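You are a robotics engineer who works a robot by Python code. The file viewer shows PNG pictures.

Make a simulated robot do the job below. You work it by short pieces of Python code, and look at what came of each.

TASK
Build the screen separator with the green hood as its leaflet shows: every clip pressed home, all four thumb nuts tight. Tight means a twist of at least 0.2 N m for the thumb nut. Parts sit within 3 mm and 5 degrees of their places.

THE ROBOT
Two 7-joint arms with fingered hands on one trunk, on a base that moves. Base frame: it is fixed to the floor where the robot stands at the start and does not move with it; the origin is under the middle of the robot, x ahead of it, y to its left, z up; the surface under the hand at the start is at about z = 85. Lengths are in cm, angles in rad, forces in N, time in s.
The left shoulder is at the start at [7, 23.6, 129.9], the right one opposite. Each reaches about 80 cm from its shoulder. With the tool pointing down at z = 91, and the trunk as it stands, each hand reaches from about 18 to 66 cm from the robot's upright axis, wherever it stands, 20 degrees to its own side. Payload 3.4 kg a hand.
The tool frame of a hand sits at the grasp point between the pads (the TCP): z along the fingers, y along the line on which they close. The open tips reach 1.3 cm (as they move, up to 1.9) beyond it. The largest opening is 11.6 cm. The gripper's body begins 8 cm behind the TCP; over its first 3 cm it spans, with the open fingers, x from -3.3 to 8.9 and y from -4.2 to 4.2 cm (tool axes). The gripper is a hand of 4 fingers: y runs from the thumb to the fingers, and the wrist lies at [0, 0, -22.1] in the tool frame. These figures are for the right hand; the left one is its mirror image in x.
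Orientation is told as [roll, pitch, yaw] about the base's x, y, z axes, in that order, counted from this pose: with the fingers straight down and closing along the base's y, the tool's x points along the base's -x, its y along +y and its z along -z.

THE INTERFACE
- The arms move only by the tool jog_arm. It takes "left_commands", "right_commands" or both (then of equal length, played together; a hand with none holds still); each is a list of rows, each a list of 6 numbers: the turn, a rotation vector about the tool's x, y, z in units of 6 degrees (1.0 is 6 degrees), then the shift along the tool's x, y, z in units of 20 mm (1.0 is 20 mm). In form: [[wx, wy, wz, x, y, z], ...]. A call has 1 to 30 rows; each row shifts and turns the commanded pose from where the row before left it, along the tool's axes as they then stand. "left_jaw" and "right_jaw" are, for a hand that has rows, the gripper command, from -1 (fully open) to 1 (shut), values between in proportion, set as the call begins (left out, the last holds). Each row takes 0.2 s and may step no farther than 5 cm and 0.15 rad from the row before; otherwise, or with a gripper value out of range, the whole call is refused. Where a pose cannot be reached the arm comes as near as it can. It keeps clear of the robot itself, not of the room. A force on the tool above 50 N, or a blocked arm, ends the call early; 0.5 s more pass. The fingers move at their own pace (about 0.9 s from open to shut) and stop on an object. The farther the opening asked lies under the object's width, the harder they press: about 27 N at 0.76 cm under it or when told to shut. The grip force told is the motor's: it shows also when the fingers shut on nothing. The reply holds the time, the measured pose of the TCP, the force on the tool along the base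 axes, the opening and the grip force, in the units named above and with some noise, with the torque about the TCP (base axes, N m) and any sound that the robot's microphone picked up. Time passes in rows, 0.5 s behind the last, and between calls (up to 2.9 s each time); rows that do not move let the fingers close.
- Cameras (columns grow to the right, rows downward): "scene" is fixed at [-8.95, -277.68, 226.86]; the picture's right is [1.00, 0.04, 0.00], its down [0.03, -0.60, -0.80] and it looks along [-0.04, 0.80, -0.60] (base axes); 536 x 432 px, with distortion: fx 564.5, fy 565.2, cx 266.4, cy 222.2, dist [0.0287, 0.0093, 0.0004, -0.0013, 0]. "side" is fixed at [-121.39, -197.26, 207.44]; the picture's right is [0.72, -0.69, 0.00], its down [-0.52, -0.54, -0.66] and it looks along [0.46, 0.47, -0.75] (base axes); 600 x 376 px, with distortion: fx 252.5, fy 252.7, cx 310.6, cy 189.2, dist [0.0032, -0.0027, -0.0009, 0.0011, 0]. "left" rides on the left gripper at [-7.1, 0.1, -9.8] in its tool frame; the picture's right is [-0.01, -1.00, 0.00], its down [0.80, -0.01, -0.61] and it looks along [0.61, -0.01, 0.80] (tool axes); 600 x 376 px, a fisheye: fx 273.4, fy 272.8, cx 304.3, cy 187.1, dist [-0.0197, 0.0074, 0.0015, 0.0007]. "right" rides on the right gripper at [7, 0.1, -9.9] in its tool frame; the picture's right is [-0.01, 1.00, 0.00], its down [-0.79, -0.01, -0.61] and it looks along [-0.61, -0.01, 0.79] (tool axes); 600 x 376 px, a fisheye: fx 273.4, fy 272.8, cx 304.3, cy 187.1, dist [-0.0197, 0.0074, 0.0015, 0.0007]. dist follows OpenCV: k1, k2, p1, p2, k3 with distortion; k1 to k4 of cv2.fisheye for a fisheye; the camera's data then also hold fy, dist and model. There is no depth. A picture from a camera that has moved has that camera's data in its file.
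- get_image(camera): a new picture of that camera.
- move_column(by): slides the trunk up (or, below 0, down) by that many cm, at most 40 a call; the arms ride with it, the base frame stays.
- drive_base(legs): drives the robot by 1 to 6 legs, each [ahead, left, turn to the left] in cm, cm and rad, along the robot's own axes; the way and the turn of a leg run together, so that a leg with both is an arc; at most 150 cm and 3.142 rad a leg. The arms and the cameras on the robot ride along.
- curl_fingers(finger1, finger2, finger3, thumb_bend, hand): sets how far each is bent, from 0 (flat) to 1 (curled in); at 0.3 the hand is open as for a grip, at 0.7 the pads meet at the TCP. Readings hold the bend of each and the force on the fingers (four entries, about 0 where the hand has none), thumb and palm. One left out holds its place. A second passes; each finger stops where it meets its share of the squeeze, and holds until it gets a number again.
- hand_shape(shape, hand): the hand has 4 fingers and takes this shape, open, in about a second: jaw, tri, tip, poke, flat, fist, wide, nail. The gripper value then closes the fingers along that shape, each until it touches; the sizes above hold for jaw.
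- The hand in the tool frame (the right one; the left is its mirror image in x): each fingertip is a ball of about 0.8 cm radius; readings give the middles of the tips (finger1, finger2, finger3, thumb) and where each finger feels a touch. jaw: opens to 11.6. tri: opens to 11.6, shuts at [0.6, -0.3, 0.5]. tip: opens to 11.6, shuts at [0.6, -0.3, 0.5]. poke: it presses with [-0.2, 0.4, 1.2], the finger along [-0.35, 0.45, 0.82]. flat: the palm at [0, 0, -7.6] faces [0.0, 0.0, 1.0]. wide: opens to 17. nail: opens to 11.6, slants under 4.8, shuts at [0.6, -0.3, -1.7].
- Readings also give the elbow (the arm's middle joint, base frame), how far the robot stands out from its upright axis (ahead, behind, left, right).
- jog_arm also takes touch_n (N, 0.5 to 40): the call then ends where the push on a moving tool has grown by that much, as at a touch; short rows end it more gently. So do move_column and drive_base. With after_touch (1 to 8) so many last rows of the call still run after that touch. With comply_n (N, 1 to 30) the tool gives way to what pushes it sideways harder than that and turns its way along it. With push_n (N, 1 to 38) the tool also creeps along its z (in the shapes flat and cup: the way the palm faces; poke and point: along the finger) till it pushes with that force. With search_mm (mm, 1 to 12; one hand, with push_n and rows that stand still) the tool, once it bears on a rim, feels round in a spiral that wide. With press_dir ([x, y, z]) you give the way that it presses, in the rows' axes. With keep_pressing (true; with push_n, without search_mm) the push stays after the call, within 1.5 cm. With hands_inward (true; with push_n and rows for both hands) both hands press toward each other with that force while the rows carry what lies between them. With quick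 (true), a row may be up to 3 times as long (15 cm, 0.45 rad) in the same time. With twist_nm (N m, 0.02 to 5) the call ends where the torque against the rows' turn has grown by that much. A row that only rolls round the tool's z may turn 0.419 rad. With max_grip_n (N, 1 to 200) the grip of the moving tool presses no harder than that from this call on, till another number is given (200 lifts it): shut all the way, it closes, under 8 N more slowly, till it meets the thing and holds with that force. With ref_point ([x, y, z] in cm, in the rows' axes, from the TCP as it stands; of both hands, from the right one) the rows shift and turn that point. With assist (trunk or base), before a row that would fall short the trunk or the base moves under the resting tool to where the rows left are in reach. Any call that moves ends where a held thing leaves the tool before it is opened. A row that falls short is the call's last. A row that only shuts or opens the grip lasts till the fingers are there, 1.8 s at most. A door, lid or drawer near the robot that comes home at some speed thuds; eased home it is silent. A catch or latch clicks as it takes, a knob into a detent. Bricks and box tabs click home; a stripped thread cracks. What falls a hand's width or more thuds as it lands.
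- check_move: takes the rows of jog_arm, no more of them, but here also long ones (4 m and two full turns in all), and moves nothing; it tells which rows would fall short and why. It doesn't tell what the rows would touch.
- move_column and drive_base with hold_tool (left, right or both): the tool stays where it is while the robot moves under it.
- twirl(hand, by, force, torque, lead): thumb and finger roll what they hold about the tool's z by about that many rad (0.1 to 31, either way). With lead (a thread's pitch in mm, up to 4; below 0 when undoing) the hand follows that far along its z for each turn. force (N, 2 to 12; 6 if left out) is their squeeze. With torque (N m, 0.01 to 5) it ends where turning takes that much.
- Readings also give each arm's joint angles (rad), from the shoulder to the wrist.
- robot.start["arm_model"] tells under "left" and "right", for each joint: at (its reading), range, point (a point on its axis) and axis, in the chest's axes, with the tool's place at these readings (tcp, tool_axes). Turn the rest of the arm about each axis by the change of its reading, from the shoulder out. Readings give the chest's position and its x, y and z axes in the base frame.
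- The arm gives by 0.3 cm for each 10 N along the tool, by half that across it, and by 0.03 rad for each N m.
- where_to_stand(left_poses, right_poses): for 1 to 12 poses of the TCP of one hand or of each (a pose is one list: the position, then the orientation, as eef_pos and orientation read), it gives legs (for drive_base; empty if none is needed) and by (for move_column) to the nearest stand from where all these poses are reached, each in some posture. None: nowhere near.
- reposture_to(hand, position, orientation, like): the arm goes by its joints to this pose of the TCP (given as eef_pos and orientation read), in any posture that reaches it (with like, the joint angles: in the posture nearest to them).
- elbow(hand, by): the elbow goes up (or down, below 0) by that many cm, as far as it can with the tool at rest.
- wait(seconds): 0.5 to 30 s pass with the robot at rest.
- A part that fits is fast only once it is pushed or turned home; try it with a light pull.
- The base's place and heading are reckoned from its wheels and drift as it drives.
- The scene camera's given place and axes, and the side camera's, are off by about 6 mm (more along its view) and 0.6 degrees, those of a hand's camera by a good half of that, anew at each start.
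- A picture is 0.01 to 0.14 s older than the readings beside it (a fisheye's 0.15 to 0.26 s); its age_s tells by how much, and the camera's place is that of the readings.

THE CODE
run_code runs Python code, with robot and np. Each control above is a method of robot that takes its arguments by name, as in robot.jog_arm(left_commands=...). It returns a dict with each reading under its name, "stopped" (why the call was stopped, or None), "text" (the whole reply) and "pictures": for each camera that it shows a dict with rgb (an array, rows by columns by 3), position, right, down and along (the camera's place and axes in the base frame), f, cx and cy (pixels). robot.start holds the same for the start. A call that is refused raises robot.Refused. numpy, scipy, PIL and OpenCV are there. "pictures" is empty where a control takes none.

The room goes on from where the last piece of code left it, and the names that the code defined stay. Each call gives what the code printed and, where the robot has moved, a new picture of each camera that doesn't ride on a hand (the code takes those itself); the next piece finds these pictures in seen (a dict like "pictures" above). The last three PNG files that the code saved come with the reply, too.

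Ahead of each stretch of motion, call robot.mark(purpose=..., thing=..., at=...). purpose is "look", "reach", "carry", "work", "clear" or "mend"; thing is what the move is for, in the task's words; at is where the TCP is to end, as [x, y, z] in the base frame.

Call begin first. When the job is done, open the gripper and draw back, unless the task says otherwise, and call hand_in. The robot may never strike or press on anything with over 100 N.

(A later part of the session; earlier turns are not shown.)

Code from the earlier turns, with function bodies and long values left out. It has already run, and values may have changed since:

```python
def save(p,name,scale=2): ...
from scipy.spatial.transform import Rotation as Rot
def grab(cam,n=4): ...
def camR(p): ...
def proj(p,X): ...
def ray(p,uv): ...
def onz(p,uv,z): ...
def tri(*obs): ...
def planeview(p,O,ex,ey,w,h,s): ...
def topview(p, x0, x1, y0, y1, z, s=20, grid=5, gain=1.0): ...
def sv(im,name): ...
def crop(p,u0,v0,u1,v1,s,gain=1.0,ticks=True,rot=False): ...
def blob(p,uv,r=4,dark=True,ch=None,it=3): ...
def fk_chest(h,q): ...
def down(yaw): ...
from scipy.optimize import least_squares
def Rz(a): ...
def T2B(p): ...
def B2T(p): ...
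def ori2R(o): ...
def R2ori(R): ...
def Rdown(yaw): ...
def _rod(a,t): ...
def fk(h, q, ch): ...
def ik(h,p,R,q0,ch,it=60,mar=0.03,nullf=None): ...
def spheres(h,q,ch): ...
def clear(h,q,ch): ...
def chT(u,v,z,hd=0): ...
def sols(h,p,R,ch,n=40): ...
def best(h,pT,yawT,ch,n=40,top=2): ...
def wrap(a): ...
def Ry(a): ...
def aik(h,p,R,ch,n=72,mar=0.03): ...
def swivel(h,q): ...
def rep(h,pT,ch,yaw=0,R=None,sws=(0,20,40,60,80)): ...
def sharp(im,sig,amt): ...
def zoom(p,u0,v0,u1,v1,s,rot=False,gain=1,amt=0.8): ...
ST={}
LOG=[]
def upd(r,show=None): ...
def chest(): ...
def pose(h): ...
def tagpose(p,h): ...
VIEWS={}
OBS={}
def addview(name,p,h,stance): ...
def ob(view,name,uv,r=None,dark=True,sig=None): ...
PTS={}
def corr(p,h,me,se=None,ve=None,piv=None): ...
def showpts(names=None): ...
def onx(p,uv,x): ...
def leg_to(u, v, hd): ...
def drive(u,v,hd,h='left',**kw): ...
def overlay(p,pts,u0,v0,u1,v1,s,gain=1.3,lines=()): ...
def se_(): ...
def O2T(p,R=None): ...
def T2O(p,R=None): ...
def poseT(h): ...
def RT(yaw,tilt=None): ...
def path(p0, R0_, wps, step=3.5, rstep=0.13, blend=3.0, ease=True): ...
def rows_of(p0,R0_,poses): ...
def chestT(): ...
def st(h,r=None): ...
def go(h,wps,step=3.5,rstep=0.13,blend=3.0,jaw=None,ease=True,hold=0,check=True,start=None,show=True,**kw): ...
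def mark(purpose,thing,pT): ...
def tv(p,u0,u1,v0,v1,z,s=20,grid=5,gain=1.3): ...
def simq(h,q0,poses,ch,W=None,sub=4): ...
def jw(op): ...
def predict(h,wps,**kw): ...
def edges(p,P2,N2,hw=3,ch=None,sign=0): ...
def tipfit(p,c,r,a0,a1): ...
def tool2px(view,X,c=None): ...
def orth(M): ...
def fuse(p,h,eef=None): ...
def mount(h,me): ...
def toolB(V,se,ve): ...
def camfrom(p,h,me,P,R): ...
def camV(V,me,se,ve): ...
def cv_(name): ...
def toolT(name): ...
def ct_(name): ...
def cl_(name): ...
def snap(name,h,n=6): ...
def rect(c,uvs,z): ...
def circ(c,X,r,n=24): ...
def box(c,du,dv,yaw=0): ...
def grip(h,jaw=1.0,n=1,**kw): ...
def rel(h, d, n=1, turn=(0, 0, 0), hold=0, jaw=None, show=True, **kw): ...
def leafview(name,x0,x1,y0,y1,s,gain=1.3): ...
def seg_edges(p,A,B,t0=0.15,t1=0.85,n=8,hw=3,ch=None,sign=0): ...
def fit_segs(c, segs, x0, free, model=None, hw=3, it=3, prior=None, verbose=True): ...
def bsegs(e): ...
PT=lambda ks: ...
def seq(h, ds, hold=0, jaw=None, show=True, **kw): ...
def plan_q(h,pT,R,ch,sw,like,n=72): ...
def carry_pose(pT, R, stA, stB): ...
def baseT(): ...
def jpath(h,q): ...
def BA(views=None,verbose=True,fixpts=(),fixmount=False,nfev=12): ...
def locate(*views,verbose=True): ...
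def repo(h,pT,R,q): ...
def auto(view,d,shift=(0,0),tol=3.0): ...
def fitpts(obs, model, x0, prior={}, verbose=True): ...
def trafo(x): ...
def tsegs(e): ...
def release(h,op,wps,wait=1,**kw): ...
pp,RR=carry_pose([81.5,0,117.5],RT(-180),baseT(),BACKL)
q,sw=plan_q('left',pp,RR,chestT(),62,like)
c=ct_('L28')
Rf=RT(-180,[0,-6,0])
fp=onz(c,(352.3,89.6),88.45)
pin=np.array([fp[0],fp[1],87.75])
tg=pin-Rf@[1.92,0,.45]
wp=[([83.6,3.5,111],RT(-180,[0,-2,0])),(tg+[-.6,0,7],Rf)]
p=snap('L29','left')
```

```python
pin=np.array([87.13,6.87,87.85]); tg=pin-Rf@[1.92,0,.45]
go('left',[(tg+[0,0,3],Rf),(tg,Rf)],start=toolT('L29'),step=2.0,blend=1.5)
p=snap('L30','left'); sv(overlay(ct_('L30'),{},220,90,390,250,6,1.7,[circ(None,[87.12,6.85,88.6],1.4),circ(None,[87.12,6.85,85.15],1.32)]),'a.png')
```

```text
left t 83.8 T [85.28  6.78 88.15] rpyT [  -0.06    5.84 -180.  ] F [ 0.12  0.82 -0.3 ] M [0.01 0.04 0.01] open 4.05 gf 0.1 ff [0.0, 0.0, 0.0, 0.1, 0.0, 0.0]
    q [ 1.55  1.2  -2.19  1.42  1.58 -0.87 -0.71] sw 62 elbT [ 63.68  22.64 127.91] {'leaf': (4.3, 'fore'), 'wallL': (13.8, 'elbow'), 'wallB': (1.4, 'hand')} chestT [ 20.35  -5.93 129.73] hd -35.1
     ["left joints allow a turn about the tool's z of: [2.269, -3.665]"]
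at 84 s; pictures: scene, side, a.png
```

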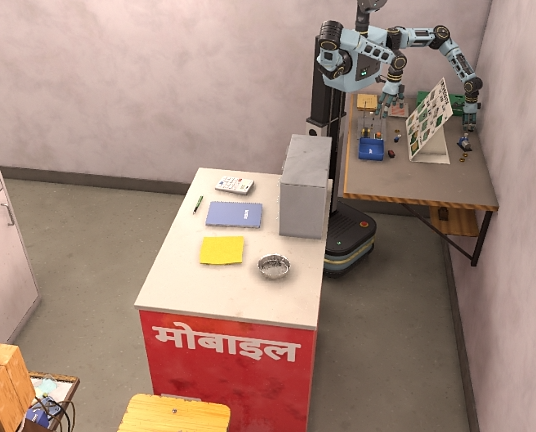

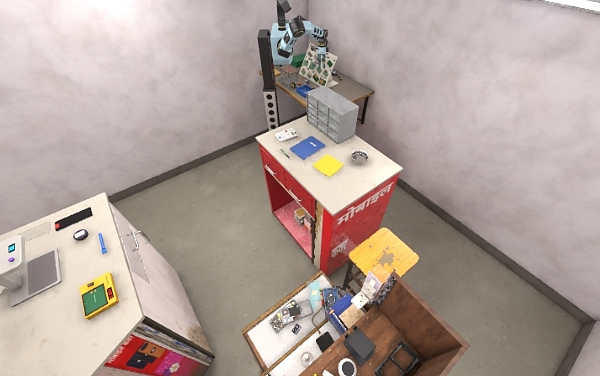

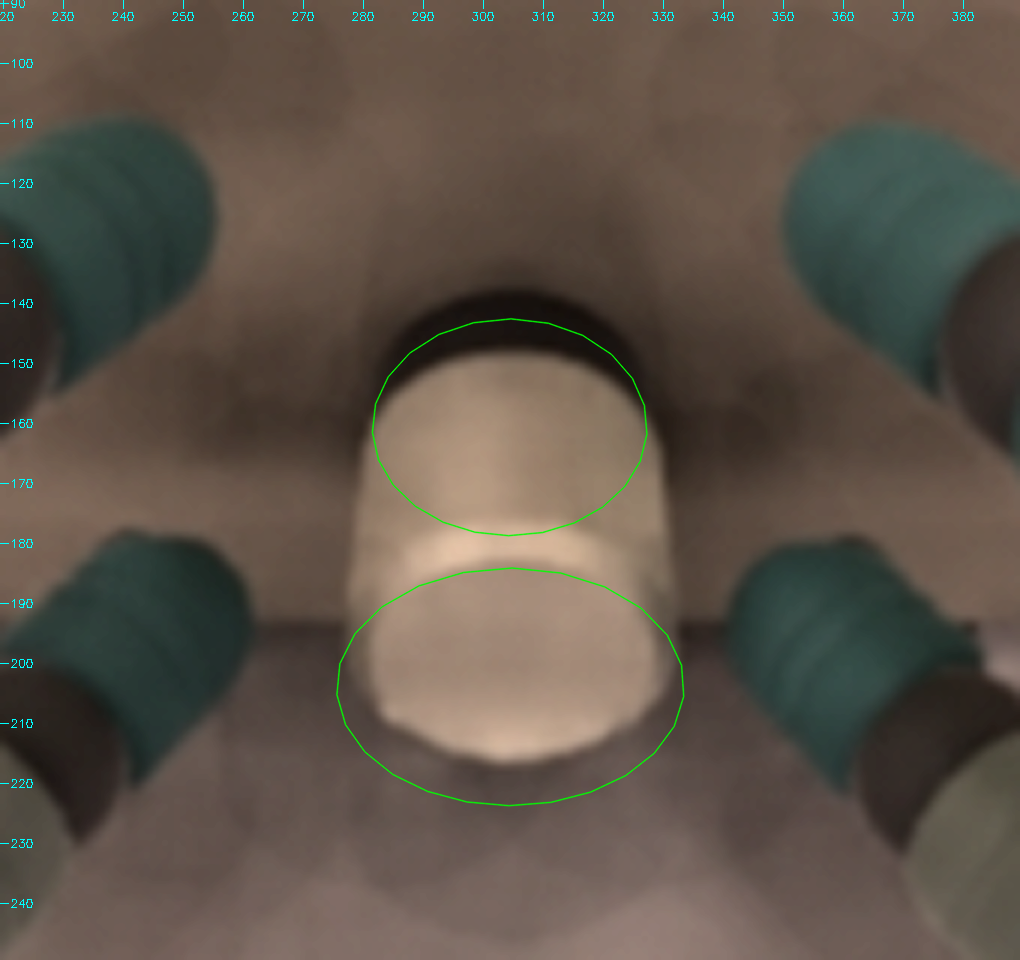

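```python
def cyl_sil(c,X,r,zs):
    pass
def circ_res(c,uvs,ctr,r):
    return [ (np.linalg.norm(onz(c,u,ctr[2])[:2]-ctr[:2])-r)*273/np.linalg.norm(ctr-c['position']) for u in uvs]
def side_res(c,uvs,ctr,r):
    out=[]
    for u in uvs:
        d=ray(c,u); n=np.array([-d[1],d[0],0]); n/=np.linalg.norm(n); out.append((abs((ctr-c['position'])@n)-r)*273/np.linalg.norm(ctr-c['position']))
    return out
def shifted(c,d): q=dict(c); q['position']=c['position']+np.array(d); return q
c28,c29,c30=ct_('L28'),ct_('L29'),ct_('L30')
def res(x):
    u,v,H,r,rb,rt,w=x[:7]; a=shifted(c29,x[7:10]); b=shifted(c30,x[10:13]); o=[]
    top=np.array([u,v,H]); bot=np.array([u,v,85.12]); mid=np.array([u,v,87.5])
    o+=circ_res(a,[(302.2,100)],bot,rb)+circ_res(b,[(305,137.7),(290,143),(320,143)],bot,rb)+circ_res(c28,[(348,75.5)],bot,rb)
    o+=circ_res(a,[(302,154.3)],top,rt)+circ_res(b,[(305,216.8),(305,183.5),(281.5,199),(329,199)],top,rt)+circ_res(c28,[(353.5,98.3)],top,rt)
    o+=side_res(a,[(281.6,135),(322.6,135)],mid,r)+side_res(b,[(278,188),(332,188)],mid,r)
    o+=[(onz(a,(302,147),85.12)[0]-w)*10,(onz(b,(270,193.7),85.12)[0]-w)*10,(onz(c28,(340,103),85.12)[0]-w)*4]
    o+=list(proj(a,B2T(PTS['spD']))-np.array([212.8,86.2]))
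    return np.r_[np.array(o)/.5,x[7:10]/[.1,.1,.15],x[10:13]/[.12,.12,.2]]
s=least_squares(res,[87.1,6.85,88.5,1.4,1.3,1.2,90.4]+[0]*6); print(s.x,np.round(s.fun,1))
P,R=toolT('L30'); P=P+s.x[10:13]; print('pinch now',P+R@[1.92,0,.45])
```

```text
[87.18  6.81 88.75  1.41  1.36  1.19 90.27 -0.03 -0.04 -0.   -0.04 -0.07  0.53] [ 0.7  0.8 -0.9 -0.8  1.1  0.3 -0.1  0.2 -0.5 -0.1  0.9  0.9  0.7 -0.4 -0.8 -0.2 -0.6  2.1 -0.5 -0.8 -0.3 -0.4 -0.  -0.4 -0.6  2.7]
pinch now [87.09  6.66 88.43]
at 84 s; pictures: none, as the robot has not moved
```

```python
p=snap('L30b','left'); print(p['age_s'],np.abs(p['rgb'].astype(float)-VIEWS['L30']['p']['rgb']).mean(),p['position'],VIEWS['L30']['p']['position'])
sv(overlay(ct_('L30b'),{},220,90,390,250,6,1.7,[circ(None,[87.15,6.83,88.6],1.2),circ(None,[87.15,6.83,85.12],1.35)]),'a.png')
print([(a['time']) for a in LOG[-8:]])
```

```text
0.226 0.5763327423167849 [77.62 -1.48 97.15] [77.62 -1.48 97.15]
[67.5, 70.1, 70.9, 74.4, 77.1, 79.7, 82.5, 83.8]
at 84 s; pictures: a.png
```

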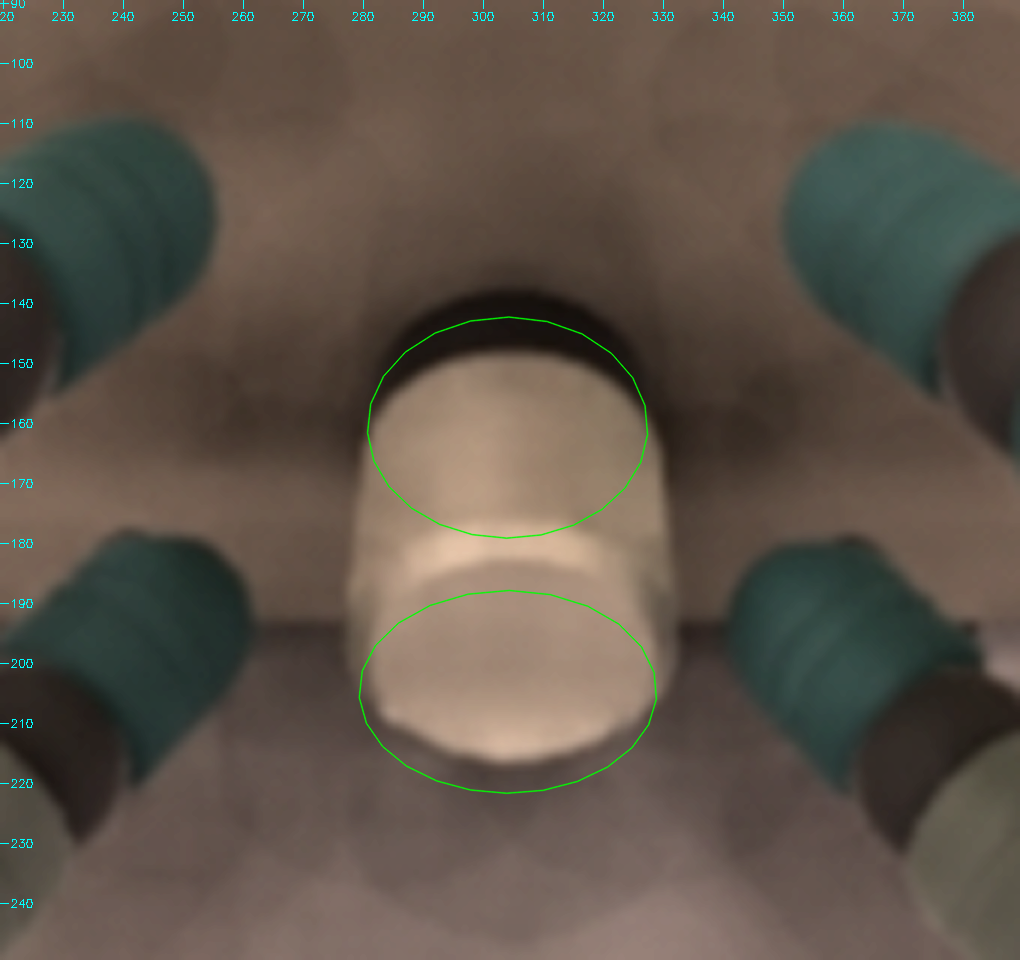

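```python
upd(robot.wait(seconds=0.5),'left')
p=snap('L30c','left')
sv(overlay(ct_('L30c'),{},220,90,390,250,6,1.7,[circ(None,[87.15,6.83,88.6],1.2),circ(None,[87.15,6.83,85.12],1.35)]),'a.png')
```

```text
left t 84.3 T [85.25  6.77 88.16] rpyT [  -0.06    5.84 -179.94] F [0.15 1.52 0.5 ] M [-0.01  0.04  0.02] open 4.05 gf 0.2 ff [0.0, 0.0, 0.0, 0.1, 0.0, 0.0]
    q [ 1.55  1.2  -2.19  1.42  1.58 -0.87 -0.71] sw 62 elbT [ 63.68  22.64 127.91] {'leaf': (4.3, 'fore'), 'wallL': (13.8, 'elbow'), 'wallB': (1.4, 'hand')} chestT [ 20.32  -5.93 129.73] hd -35.1
     ['left_mean force: [0.41, -0.12, 0.05]', 'right_mean force: [0.2, 0.43, -0.02]']
at 84 s; pictures: scene, side, a.png
```

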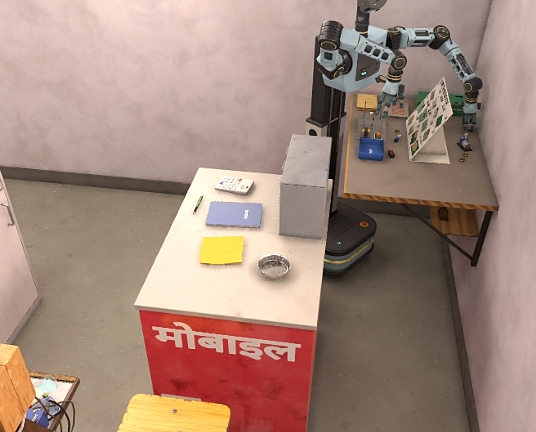

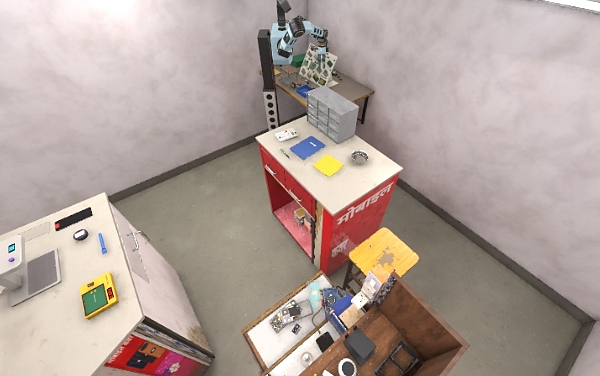

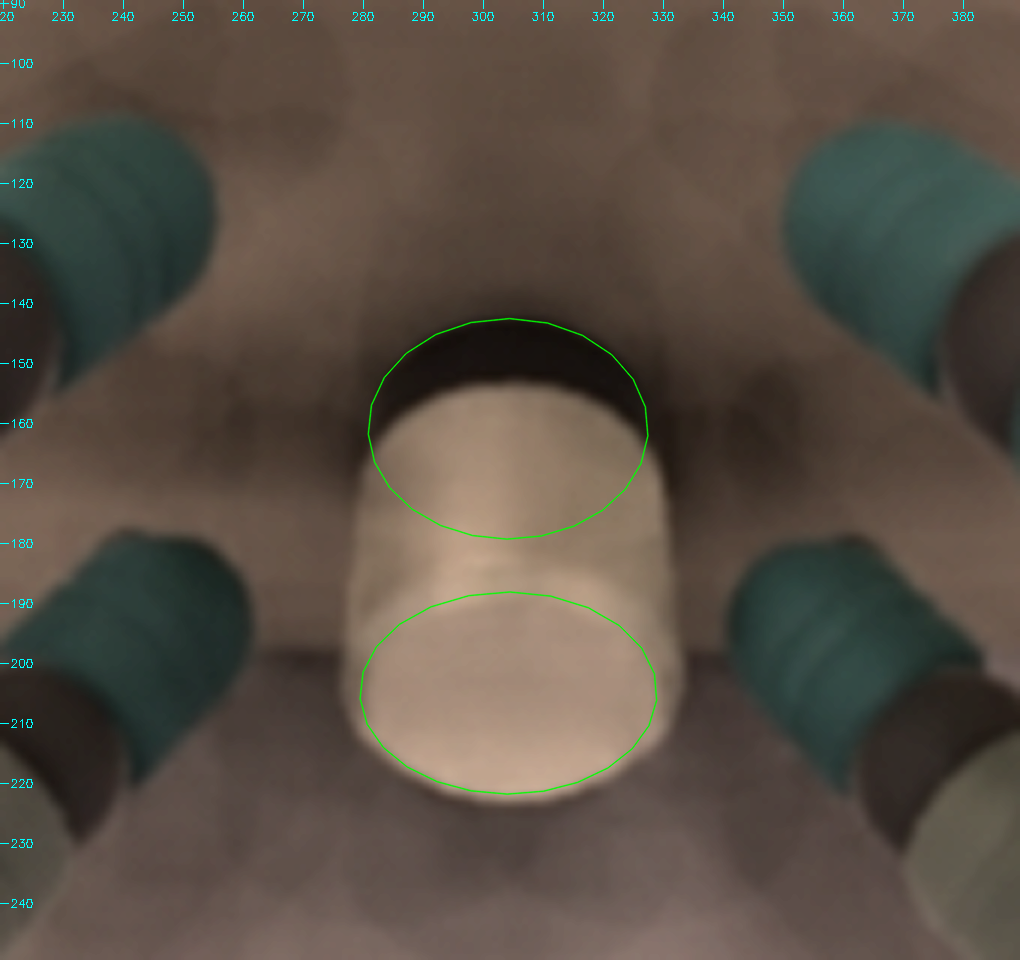

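```python
r=rel('left',[0,.09,0],hold=4,jaw=1.0,max_grip_n=22); print(ST['left_fingertips'])
p=snap('L31','left'); sv(crop(p,220,90,390,250,6,1.7),'a.png')
```

```text
left t 90.3 T [85.14  6.91 88.17] rpyT [  -0.06    5.84 -179.94] F [-0.26  0.58 -0.1 ] M [ 0.01  0.01 -0.01] open 0.58 gf 22.4 ff [0.0, 18.8, 18.5, 0.0, 0.0, 0.0]
    q [ 1.55  1.2  -2.19  1.42  1.58 -0.87 -0.71] sw 62 elbT [ 63.31  22.67 128.12] {'leaf': (4.3, 'fore'), 'wallL': (13.8, 'elbow'), 'wallB': (1.4, 'hand')} chestT [ 20.32  -5.93 129.73] hd -35.1
     ['left_mean force: [0.1, 0.24, -0.51]', 'left_touch: [-, [1.88, 1.33, 0.38], [1.95, -1.36, 0.4], -]', 'right_mean force: [-0.21, 0.12, 0.08]', "left joints allow a turn about the tool's z of: [2.269, -3.665]"]
[[-1.9, 0.56, 0.39], [1.87, 1.86, 0.42], [1.91, -2.0, 0.36], [-1.91, -0.35, 0.41]]
at 90 s; pictures: scene, side, a.png
```

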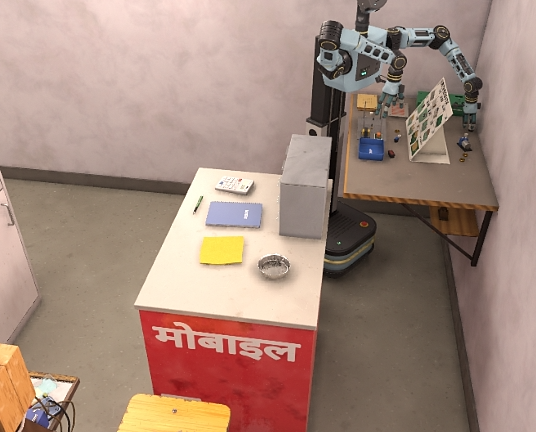

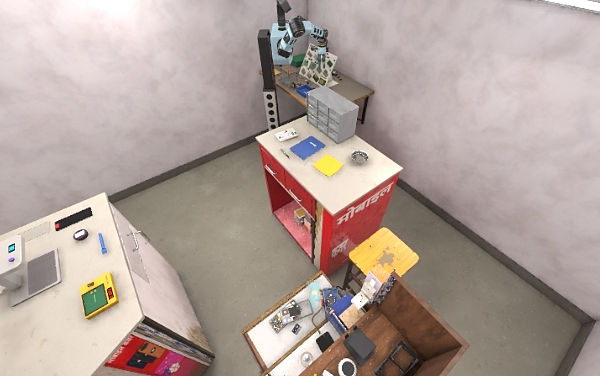

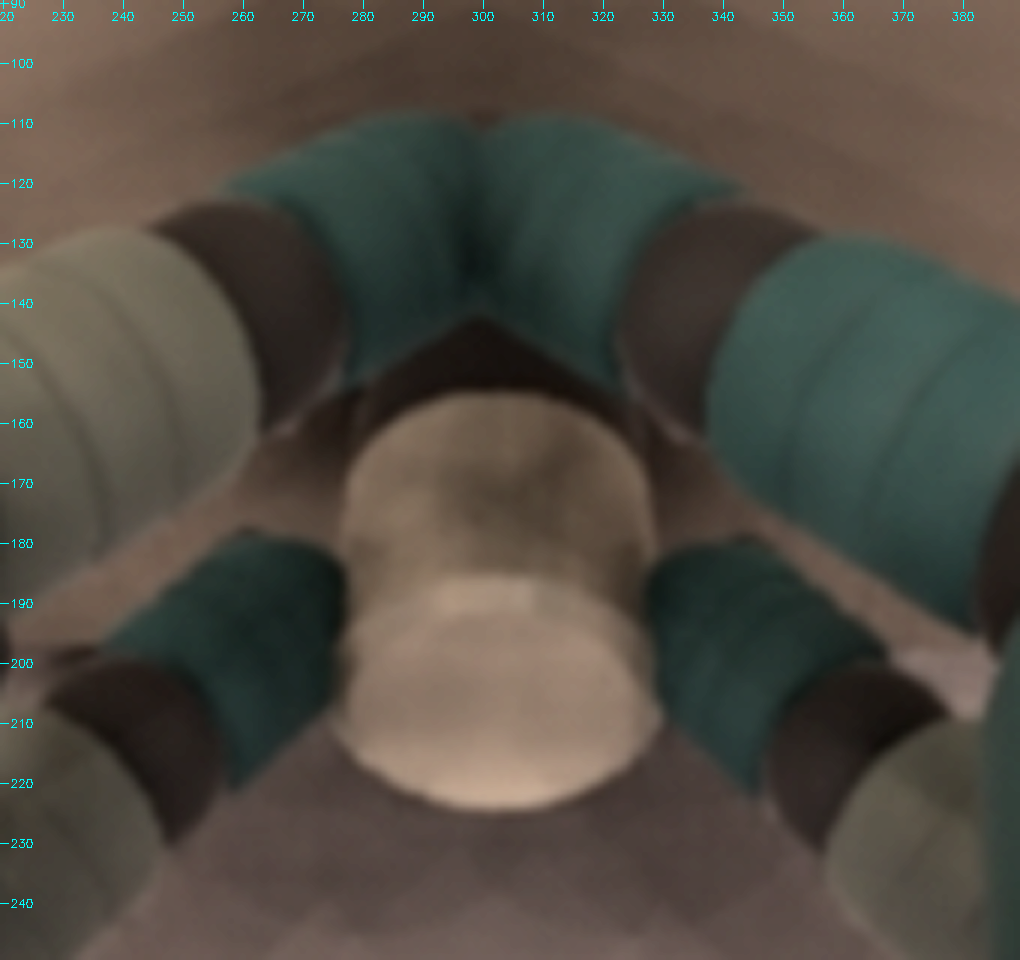

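```python
P,R=toolT('L30c'); FB=R.T@(np.array([87.17,6.83,85.12])-P)+[.1,.12,0]; FAX=R.T@np.array([0,0,1.]); print(FB,FAX)
Rp=Rz(np.radians(-90))@Rf
mark('carry','filter',[35.4,0.4,89])
wp=[([84.6,6.6,96],Rf),([83.6,4,108],Rf),([79,-4,118.5],Rz(np.radians(-65))@Rf)]
predict('left',wp); go('left',wp); print(ST['left_touch'])
drive(-8,-3,-32)
nip=B2T(PTS['nip']); tg=np.array([nip[0],nip[1],86.02])-Rp@FB; print(tg)
wp=[([40,2,109],Rz(np.radians(-85))@Rf),(tg+[0,0,11],Rp)]
predict('left',wp+[(tg,Rp)]); go('left',wp,hold=1)
p=snap('L32','left'); save(p,'a.png'); sv(overlay(ct_('L32'),PT(PTS),170,0,450,315,4,1.3),'b.png')
```

```text
[1.79 0.02 3.23] [ 0.1  -0.   -0.99]
pred q [ 2.1   1.22 -1.87  1.74  1.78 -1.63 -1.59] sw 89 {'leaf': (2.5, 'cam'), 'wallL': (9.8, 'elbow'), 'wallB': (1.5, 'hand')}
left t 94.1 T [ 78.8   -3.92 118.58] rpyT [ -0.23   6.25 114.63] F [-0.31  0.07 -0.7 ] M [-0.02 -0.    0.01] open 0.58 gf 22.3 ff [0.0, 18.6, 18.3, 0.1, 0.1, 0.0]
    q [ 2.02  1.25 -1.78  1.77  1.74 -1.65 -1.58] sw 91 elbT [ 62.08  24.07 134.43] {'leaf': (14.9, 'hand'), 'wallL': (12.4, 'elbow'), 'wallB': (7.4, 'hand')} chestT [ 20.27  -5.92 130.31] hd -35.1
     ['left_touch: [-, [1.87, 1.34, 0.41], [1.93, -1.43, 0.42], -]', "left joints allow a turn about the tool's z of: [1.396, -4.538]"]
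[None, [1.87, 1.34, 0.41], [1.93, -1.43, 0.42], None]
leg [-24.85 -13.03   0.06]
left t 96.6 T [ 50.15   2.25 118.58] rpyT [ -0.34   6.42 117.95] F [ 0.05 -0.5   0.2 ] M [ 0.01  0.02 -0.01] open 0.58 gf 22.1 ff [0.1, 18.6, 18.4, 0.0, 0.1, 0.0]
    q [ 2.02  1.25 -1.78  1.77  1.74 -1.65 -1.58] sw 91 elbT [ 31.96  29.23 134.5 ] {'leaf': (21.8, 'hand'), 'wallL': (7.0, 'elbow'), 'wallB': (36.2, 'hand')} chestT [ -8.28  -2.91 130.21] hd -32.0
     ['left_touch: [-, [1.84, 1.3, 0.43], [2.02, -1.38, 0.39], -]']
odo [-8.1, -2.36, -0.656] stance 6
[35.38  0.53 89.04]
pred q [ 1.49  1.22 -2.16  2.12  1.15 -0.93 -1.56] sw 73 {'leaf': (18.6, 'hand'), 'wallL': (3.3, 'elbow'), 'wallB': (37.3, 'hand')}
left t 99.7 T [ 35.48   0.75 100.  ] rpyT [ 0.    6.02 89.88] F [-0.11  0.09  0.2 ] M [-0.02  0.03  0.01] open 0.58 gf 22.0 ff [0.0, 18.4, 18.2, 0.0, 0.1, 0.0]
    q [ 1.64  1.41 -1.95  2.32  1.37 -1.23 -1.65] sw 84 elbT [ 30.27  32.2  129.52] {'leaf': (24.0, 'hand'), 'wallL': (4.2, 'elbow'), 'wallB': (50.3, 'hand')} chestT [ -8.12  -2.94 130.17] hd -32.0
     ['left_touch: [-, [1.84, 1.3, 0.42], [2.0, -1.38, 0.41], -]', "left joints allow a turn about the tool's z of: [1.222, -4.538]"]
at 100 s; pictures: scene, side, a.png, b.png
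```

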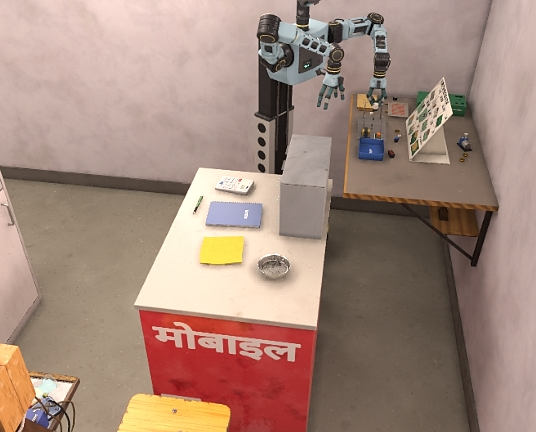

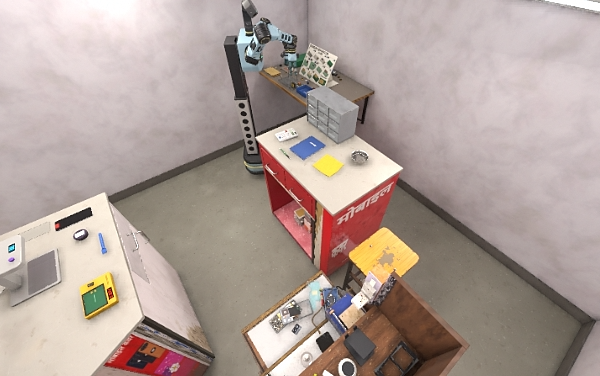

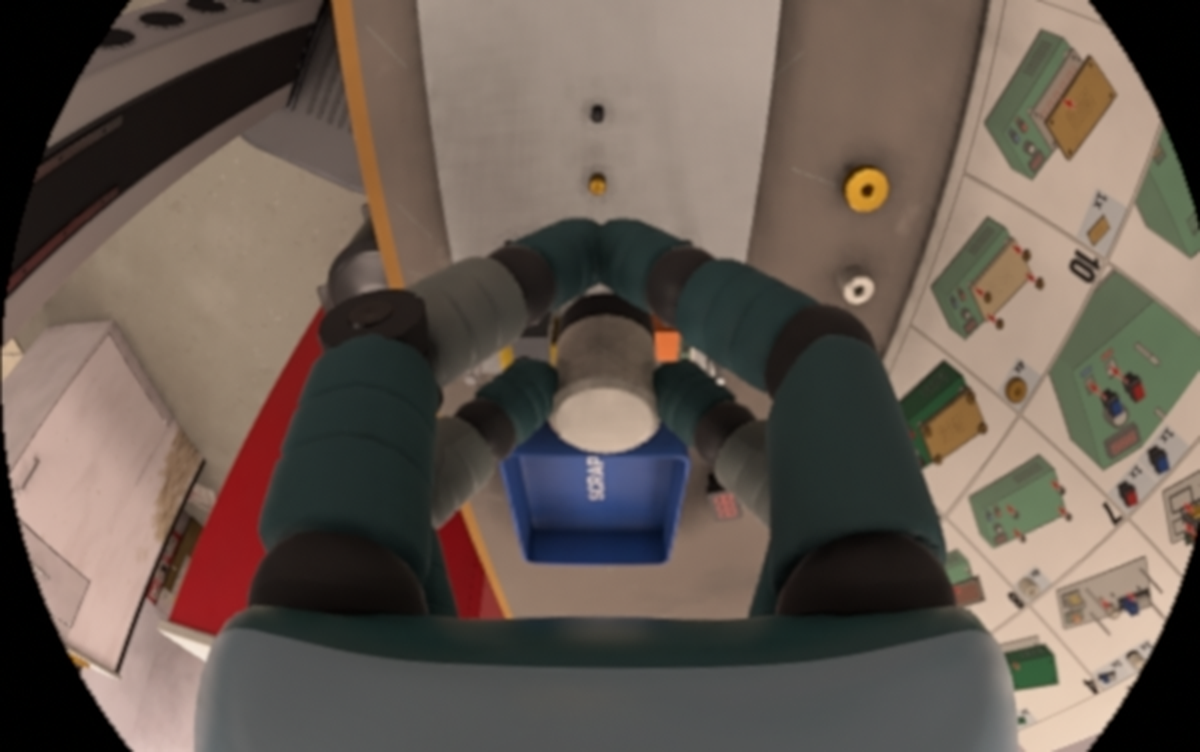

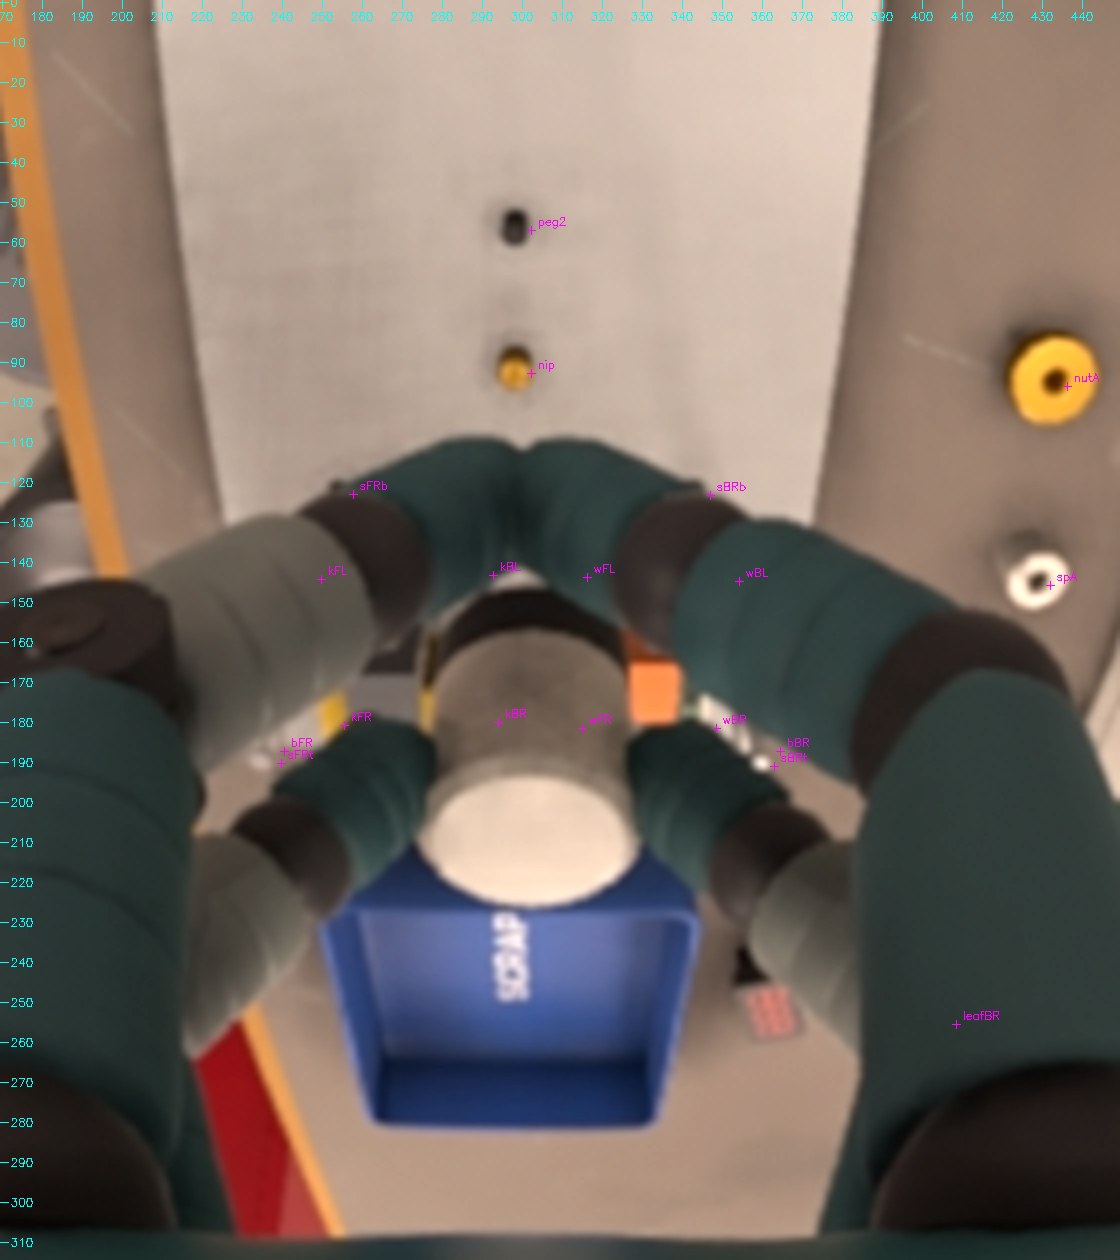

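```python
auto('L32',{'peg2':7,'nutA':4,'spA':3},shift=(-3.7,-.8)); ob('L32','nip',(298.2,91.7)); ob('L32','sFRt',(234.5,189.3),sig=1); ob('L32','sBRt',(360,190),sig=1)
locate('L32')
def fit_arcs(c,arcs,x0,free,hw=3,it=3,prior=None,verbose=True,n=8):
    # arcs(e)-> list of ('arc',z,r,a0,a1[,cx,cy]) or ('sil',r,z0,z1,side) or ('seg',A,B,t0,t1) in part frame; pose x[:6]
    x=np.array(x0,float)
    def curves(x):
        R=Rot.from_euler('xyz',np.radians(x[3:6])).as_matrix(); cl=R.T@(c['position']-x[:3]); out=[]
        for a in arcs(x[6:]):
            if a[0]=='arc':
                t=np.radians(np.linspace(a[3],a[4],n)); cx,cy=(a[5],a[6]) if len(a)>5 else (0,0)
                X=np.c_[cx+a[2]*np.cos(t),cy+a[2]*np.sin(t),np.full(n,a[1])]; Tn=np.c_[-np.sin(t),np.cos(t),0*t]
            elif a[0]=='sil':
                cx,cy=(a[5],a[6]) if len(a)>5 else (0,0)
                d=np.hypot(cl[0]-cx,cl[1]-cy); t=np.arctan2(cl[1]-cy,cl[0]-cx)+a[4]*np.arccos(a[1]/d)
                X=np.c_[np.full(n,cx+a[1]*np.cos(t)),np.full(n,cy+a[1]*np.sin(t)),np.linspace(a[2],a[3],n)]; Tn=np.tile([0,0,1.],(n,1))
            else:
                A,B=np.array(a[1],float),np.array(a[2],float); X=A+(B-A)*np.linspace(a[3],a[4],n)[:,None]; Tn=np.tile((B-A)/np.linalg.norm(B-A),(n,1))
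            X=X@R.T+x[:3]; P2=proj(c,X); d=proj(c,X+0.01*Tn@R.T)-P2; d/=np.linalg.norm(d,axis=1)[:,None]; out.append((X,P2,np.c_[d[:,1],-d[:,0]]))
        return out
    for k in range(it):
        cs=curves(x); Es=[edges(c,P2,N,hw if k==0 else min(hw,2))[0] for X,P2,N in cs]
        def res(y):
            z=x.copy(); z[free]=y; o=[((P2-E)*N).sum(1) for (X,P2,N),E in zip(curves(z),Es)]
            if prior: o.append([(z[i]-m)/s*0.3 for i,(m,s) in prior.items()])
            return np.concatenate(o)
        s=least_squares(res,x[free],loss='soft_l1',f_scale=.4); x[free]=s.x
    f=s.fun[:n*len(Es)].reshape(-1,n)
    if verbose: print('fit',np.round(x,3).tolist(),'res',np.round(f.mean(1),2).tolist(),'sd',np.round(f.std(1),2).tolist())
    return x,[c_[0] for c_ in curves(x)]
# filter frame: origin bottom centre, z down (tool-like), so heights are negative
def farcs(e):
    rb,r,hb,H,rt=e
    return [('arc',0,rb,165,195),('arc',-hb,r,130,230),('arc',-H,rt,-50,50),('sil',r,-1.0,-1.6,1),('sil',r,-1.0,-1.6,-1)]
ef=[1.36,1.38,.9,3.5,1.27]
x30,ln=fit_arcs(cl_('L30c'),farcs,list(R.T@(np.array([87.17,6.83,85.12])-P))+[0,-5.9,0]+ef,[1,6,7,8,10],prior={})
ef=list(x30[6:])
x31,ln=fit_arcs(cl_('L31'),lambda e:farcs(e)[1:],list(FB)+[0,-5.9,0]+ef,[0,1,3,4],prior={4:(-5.9,1),3:(0,1)})
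x32,ln=fit_arcs(cl_('L32'),farcs,list(x31[:6]+[.1,0,0,0,0,0])+ef,[0,1,2,3,4],prior={2:(3.23,.1),4:(-5.9,4),3:(0,1)})
sv(overlay(cl_('L32'),{},255,130,350,235,9,1.5,ln),'a.png'); print(ST['left_touch'])
```

```text
[('peg2', [-4.2, -1.1]), ('nutA', [-3.1, -1.4]), ('spA', [-3.3, -1.0])]
{6: [0.0056, -0.0476, -0.0099]}
L32 rms 0.48 [0.002, -0.001, 0.022, -0.001, -0.003, 0.0] [('sBRt', [-1.5, -0.1])]
tool [ 35.76   0.56 100.  ] [-0.12  6.08 90.08]
fit [1.695, -0.131, 3.228, 0.0, -5.9, 0.0, 1.38, 1.391, 1.044, 3.5, 1.234] res [0.0, -0.01, -0.0, 0.01, 0.04] sd [0.08, 0.11, 0.11, 0.06, 0.19]
fit [1.748, -0.013, 3.228, 0.253, -7.015, 0.0, 1.38, 1.391, 1.044, 3.5, 1.234] res [-0.15, -0.3, 0.33, -0.29] sd [0.08, 0.04, 0.2, 0.21]
fit [1.969, -0.014, 3.259, 0.066, -5.364, 0.0, 1.38, 1.391, 1.044, 3.5, 1.234] res [0.01, -0.4, -0.3, -0.52, 0.7] sd [0.33, 0.13, 0.24, 0.22, 0.1]
[None, [1.84, 1.3, 0.42], [2.0, -1.38, 0.41], None]
at 100 s; pictures: a.png
```

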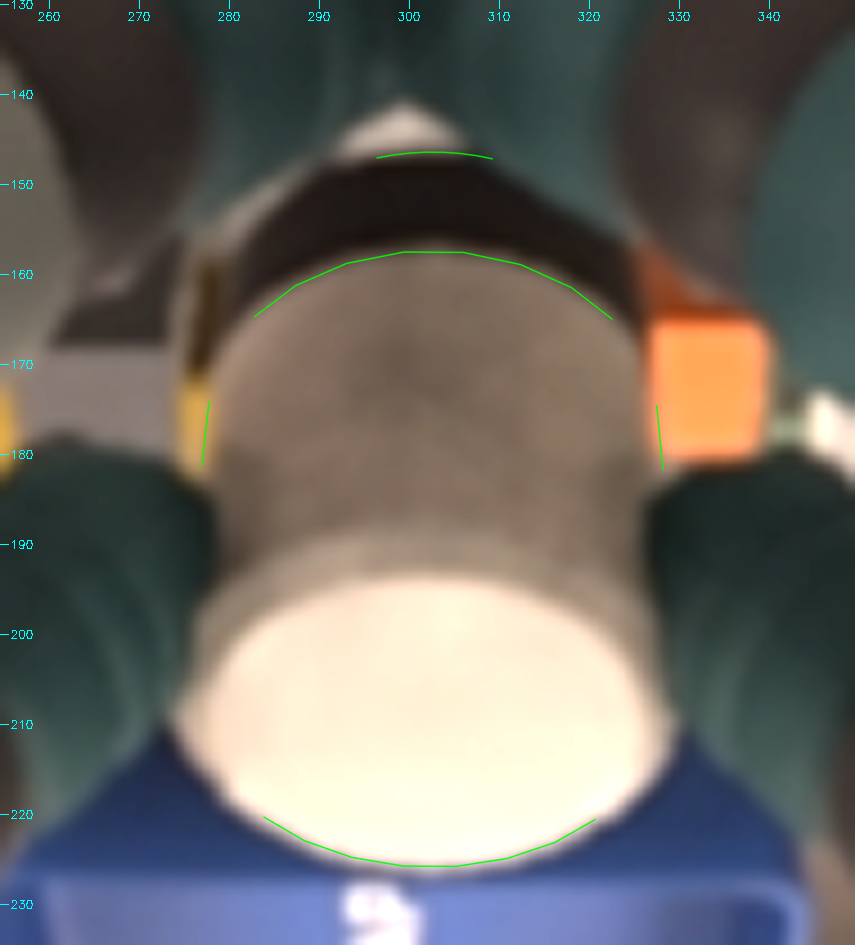

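```python
OBS['L32'].pop('sBRt'); OBS['L32'].pop('sFRt'); locate('L32')
c=ct_('L32'); print('nip here',onz(c,(298.2,93),86.87),onz(c,OBS['L32']['peg2'][0],86.46))
nipT=np.array([35.37,-1.60,86.02]); Rp=RT(90,[-5.5,0,0]); print(np.degrees(R2ori(Rp)))
tg=nipT+[0,0,1.5]-Rp@x32[:3]; print(tg)
go('left',[(tg+[0,0,3],Rp),(tg,Rp)],start=toolT('L32'),step=2.5,blend=1.5,hold=2)
p=snap('L33','left')
x33,ln=fit_arcs(cl_('L33'),farcs,list(x32[:6])+ef,[0,1,2,3,4],prior={2:(3.25,.05),4:(-5.4,4),3:(0,1)})
sv(overlay(ct_('L33'),PT(PTS),200,20,420,260,5,1.4),'a.png'); sv(overlay(cl_('L33'),{},255,90,350,235,7,1.5,ln),'b.png')
```

```text
{6: [0.0281, -0.0409, -0.0099]}
L32 rms 0.13 [0.0, 0.0, 0.042, -0.001, -0.001, -0.0] []
tool [ 35.78   0.57 100.02] [-0.05  6.1  90.08]
nip here [35.36 -1.54 86.87] [35.36  1.83 86.46]
[ 0.   5.5 90. ]
[35.36  0.67 90.58]
left t 101.2 T [35.37  0.63 90.55] rpyT [ 0.17  5.5  90.13] F [ 0.17  0.32 -0.7 ] M [-0.    0.01  0.  ] open 0.58 gf 22.1 ff [0.0, 18.4, 18.1, 0.0, 0.1, 0.0]
    q [ 1.45  1.26 -2.08  2.16  1.16 -0.99 -1.57] sw 76 elbT [ 33.05  29.4  127.88] {'leaf': (19.4, 'hand'), 'wallL': (7.2, 'elbow'), 'wallB': (50.3, 'hand')} chestT [ -7.8   -3.09 130.57] hd -31.9
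     ['left_mean force: [0.72, -0.39, -0.9]', 'left_touch: [-, [1.85, 1.33, 0.41], [2.02, -1.45, 0.4], -]', 'right_mean force: [0.44, -0.25, 0.05]', "left joints allow a turn about the tool's z of: [1.396, -4.538]"]
fit [1.945, -0.014, 3.244, 0.042, -6.29, 0.0, 1.38, 1.391, 1.044, 3.5, 1.234] res [0.01, -0.32, -0.31, -0.44, 0.56] sd [0.27, 0.12, 0.33, 0.17, 0.17]
at 101 s; pictures: scene, side, a.png, b.png
```

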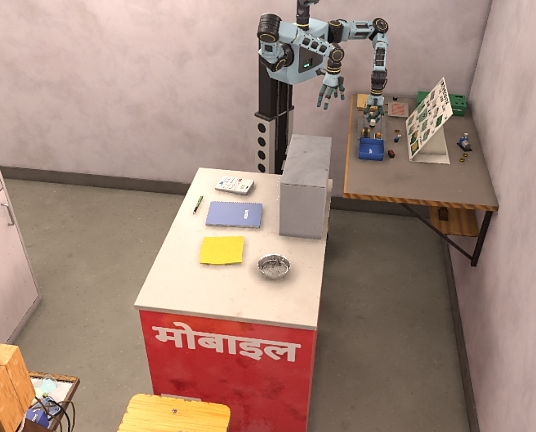

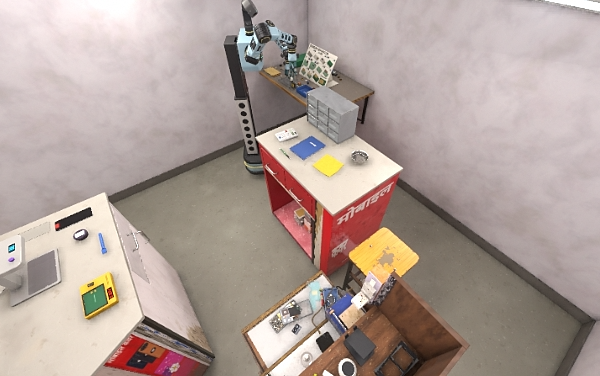

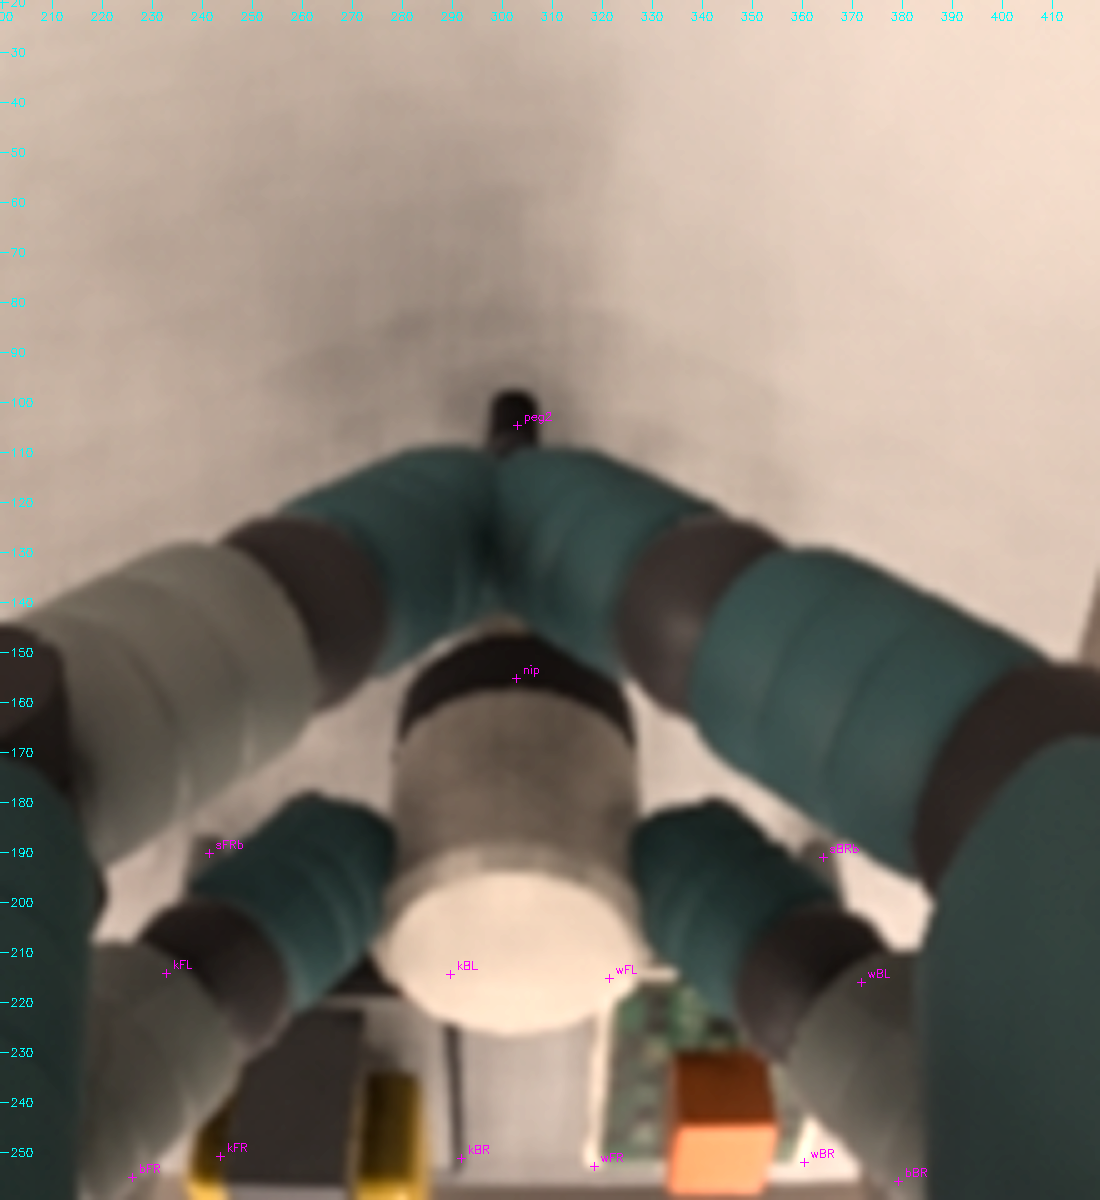

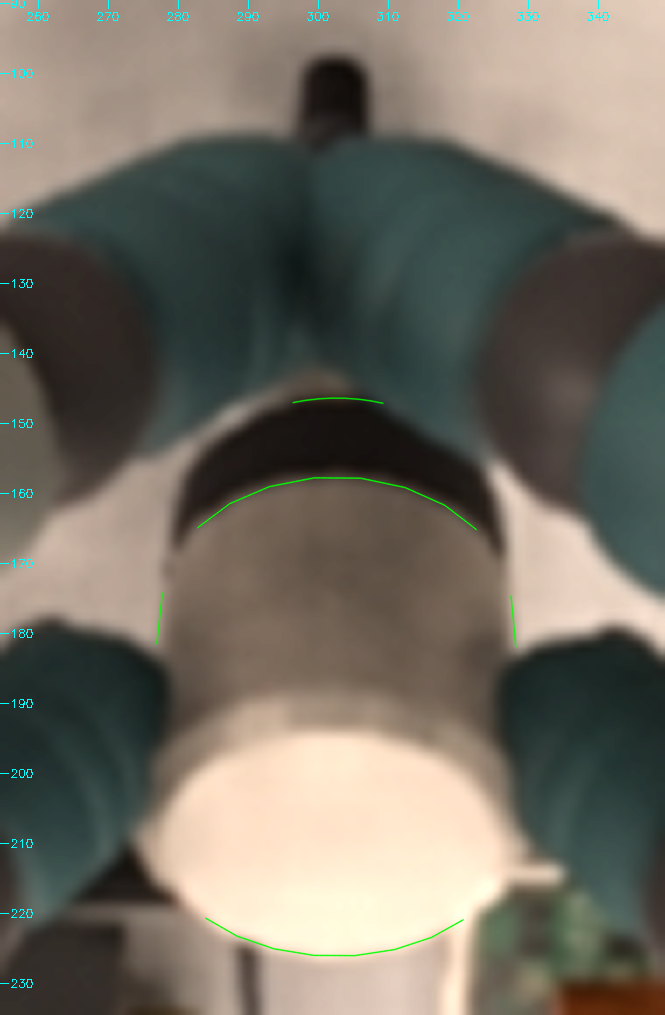

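```python
P,R=toolT('L33'); c=ct_('L33'); print('filter bottom',P+R@x33[:3],'peg2 near foot',onz(c,(302.4,97.6),86.02))
mark('work','filter',[35.36,.65,89.05])
r=seq('left',[[-.02,0,-.3]]+[[0,0,-.17]]*9,touch_n=4)
```

```text
filter bottom [35.37 -1.63 87.44] peg2 near foot [35.32  2.07 86.02]
left t 103.8 T [35.34  0.66 89.07] rpyT [ 0.17  5.5  90.13] F [-0.23  0.28  0.1 ] M [-0.03  0.03  0.  ] open 0.59 gf 22.5 ff [0.1, 19.7, 19.5, 0.0, 0.1, 0.0]
    q [ 1.53  1.22 -2.2   2.14  1.16 -0.94 -1.54] sw 73 elbT [ 33.14  28.33 127.78] {'leaf': (18.5, 'hand'), 'wallL': (8.0, 'elbow'), 'wallB': (50.2, 'elbow')} chestT [ -7.76  -3.17 129.83] hd -31.9
    STOPPED: stopped in row 10 (left hand): the force on the tool changed by as much as was asked; the commanded pose now lies on the row's line, as far along as the tool got
     ['left_touch: [-, [1.92, 1.34, 0.36], [1.95, -1.32, 0.37], -]', "left joints allow a turn about the tool's z of: [1.571, -4.538]", 'heard: snap', "stopped in row 10 (left hand): the force on the tool changed by as much as was asked; the commanded pose now lies on the row's line, as far along as the tool got"]
at 104 s; pictures: scene, side
```

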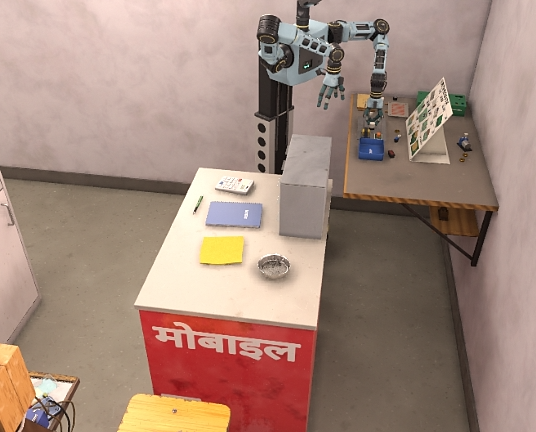

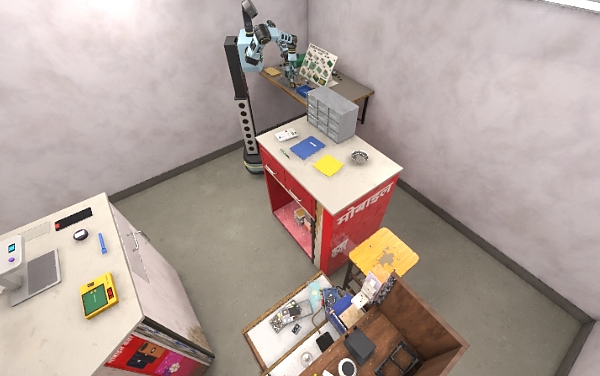

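```python
r=seq('left',[[0,0,.17]],hold=3)
```

```text
left t 104.7 T [35.35  0.66 89.11] rpyT [ 0.29  5.44 90.07] F [-0.03  1.3  -4.2 ] M [ 0.06 -0.   -0.02] open 0.59 gf 21.7 ff [0.0, 19.3, 18.5, 0.1, 0.0, 0.0]
    q [ 1.53  1.22 -2.2   2.14  1.16 -0.94 -1.54] sw 73 elbT [ 33.3   28.28 127.82] {'leaf': (18.5, 'hand'), 'wallL': (8.1, 'elbow'), 'wallB': (50.2, 'elbow')} chestT [ -7.73  -3.16 129.83] hd -31.9
     ['left_mean force: [-0.39, 0.54, -2.88]', 'left_touch: [-, [1.91, 1.27, 0.33], [2.02, -1.35, 0.41], -]', 'right_mean force: [0.24, -0.33, -0.21]', "left joints allow a turn about the tool's z of: [1.396, -4.538]"]
at 105 s; pictures: scene, side
```

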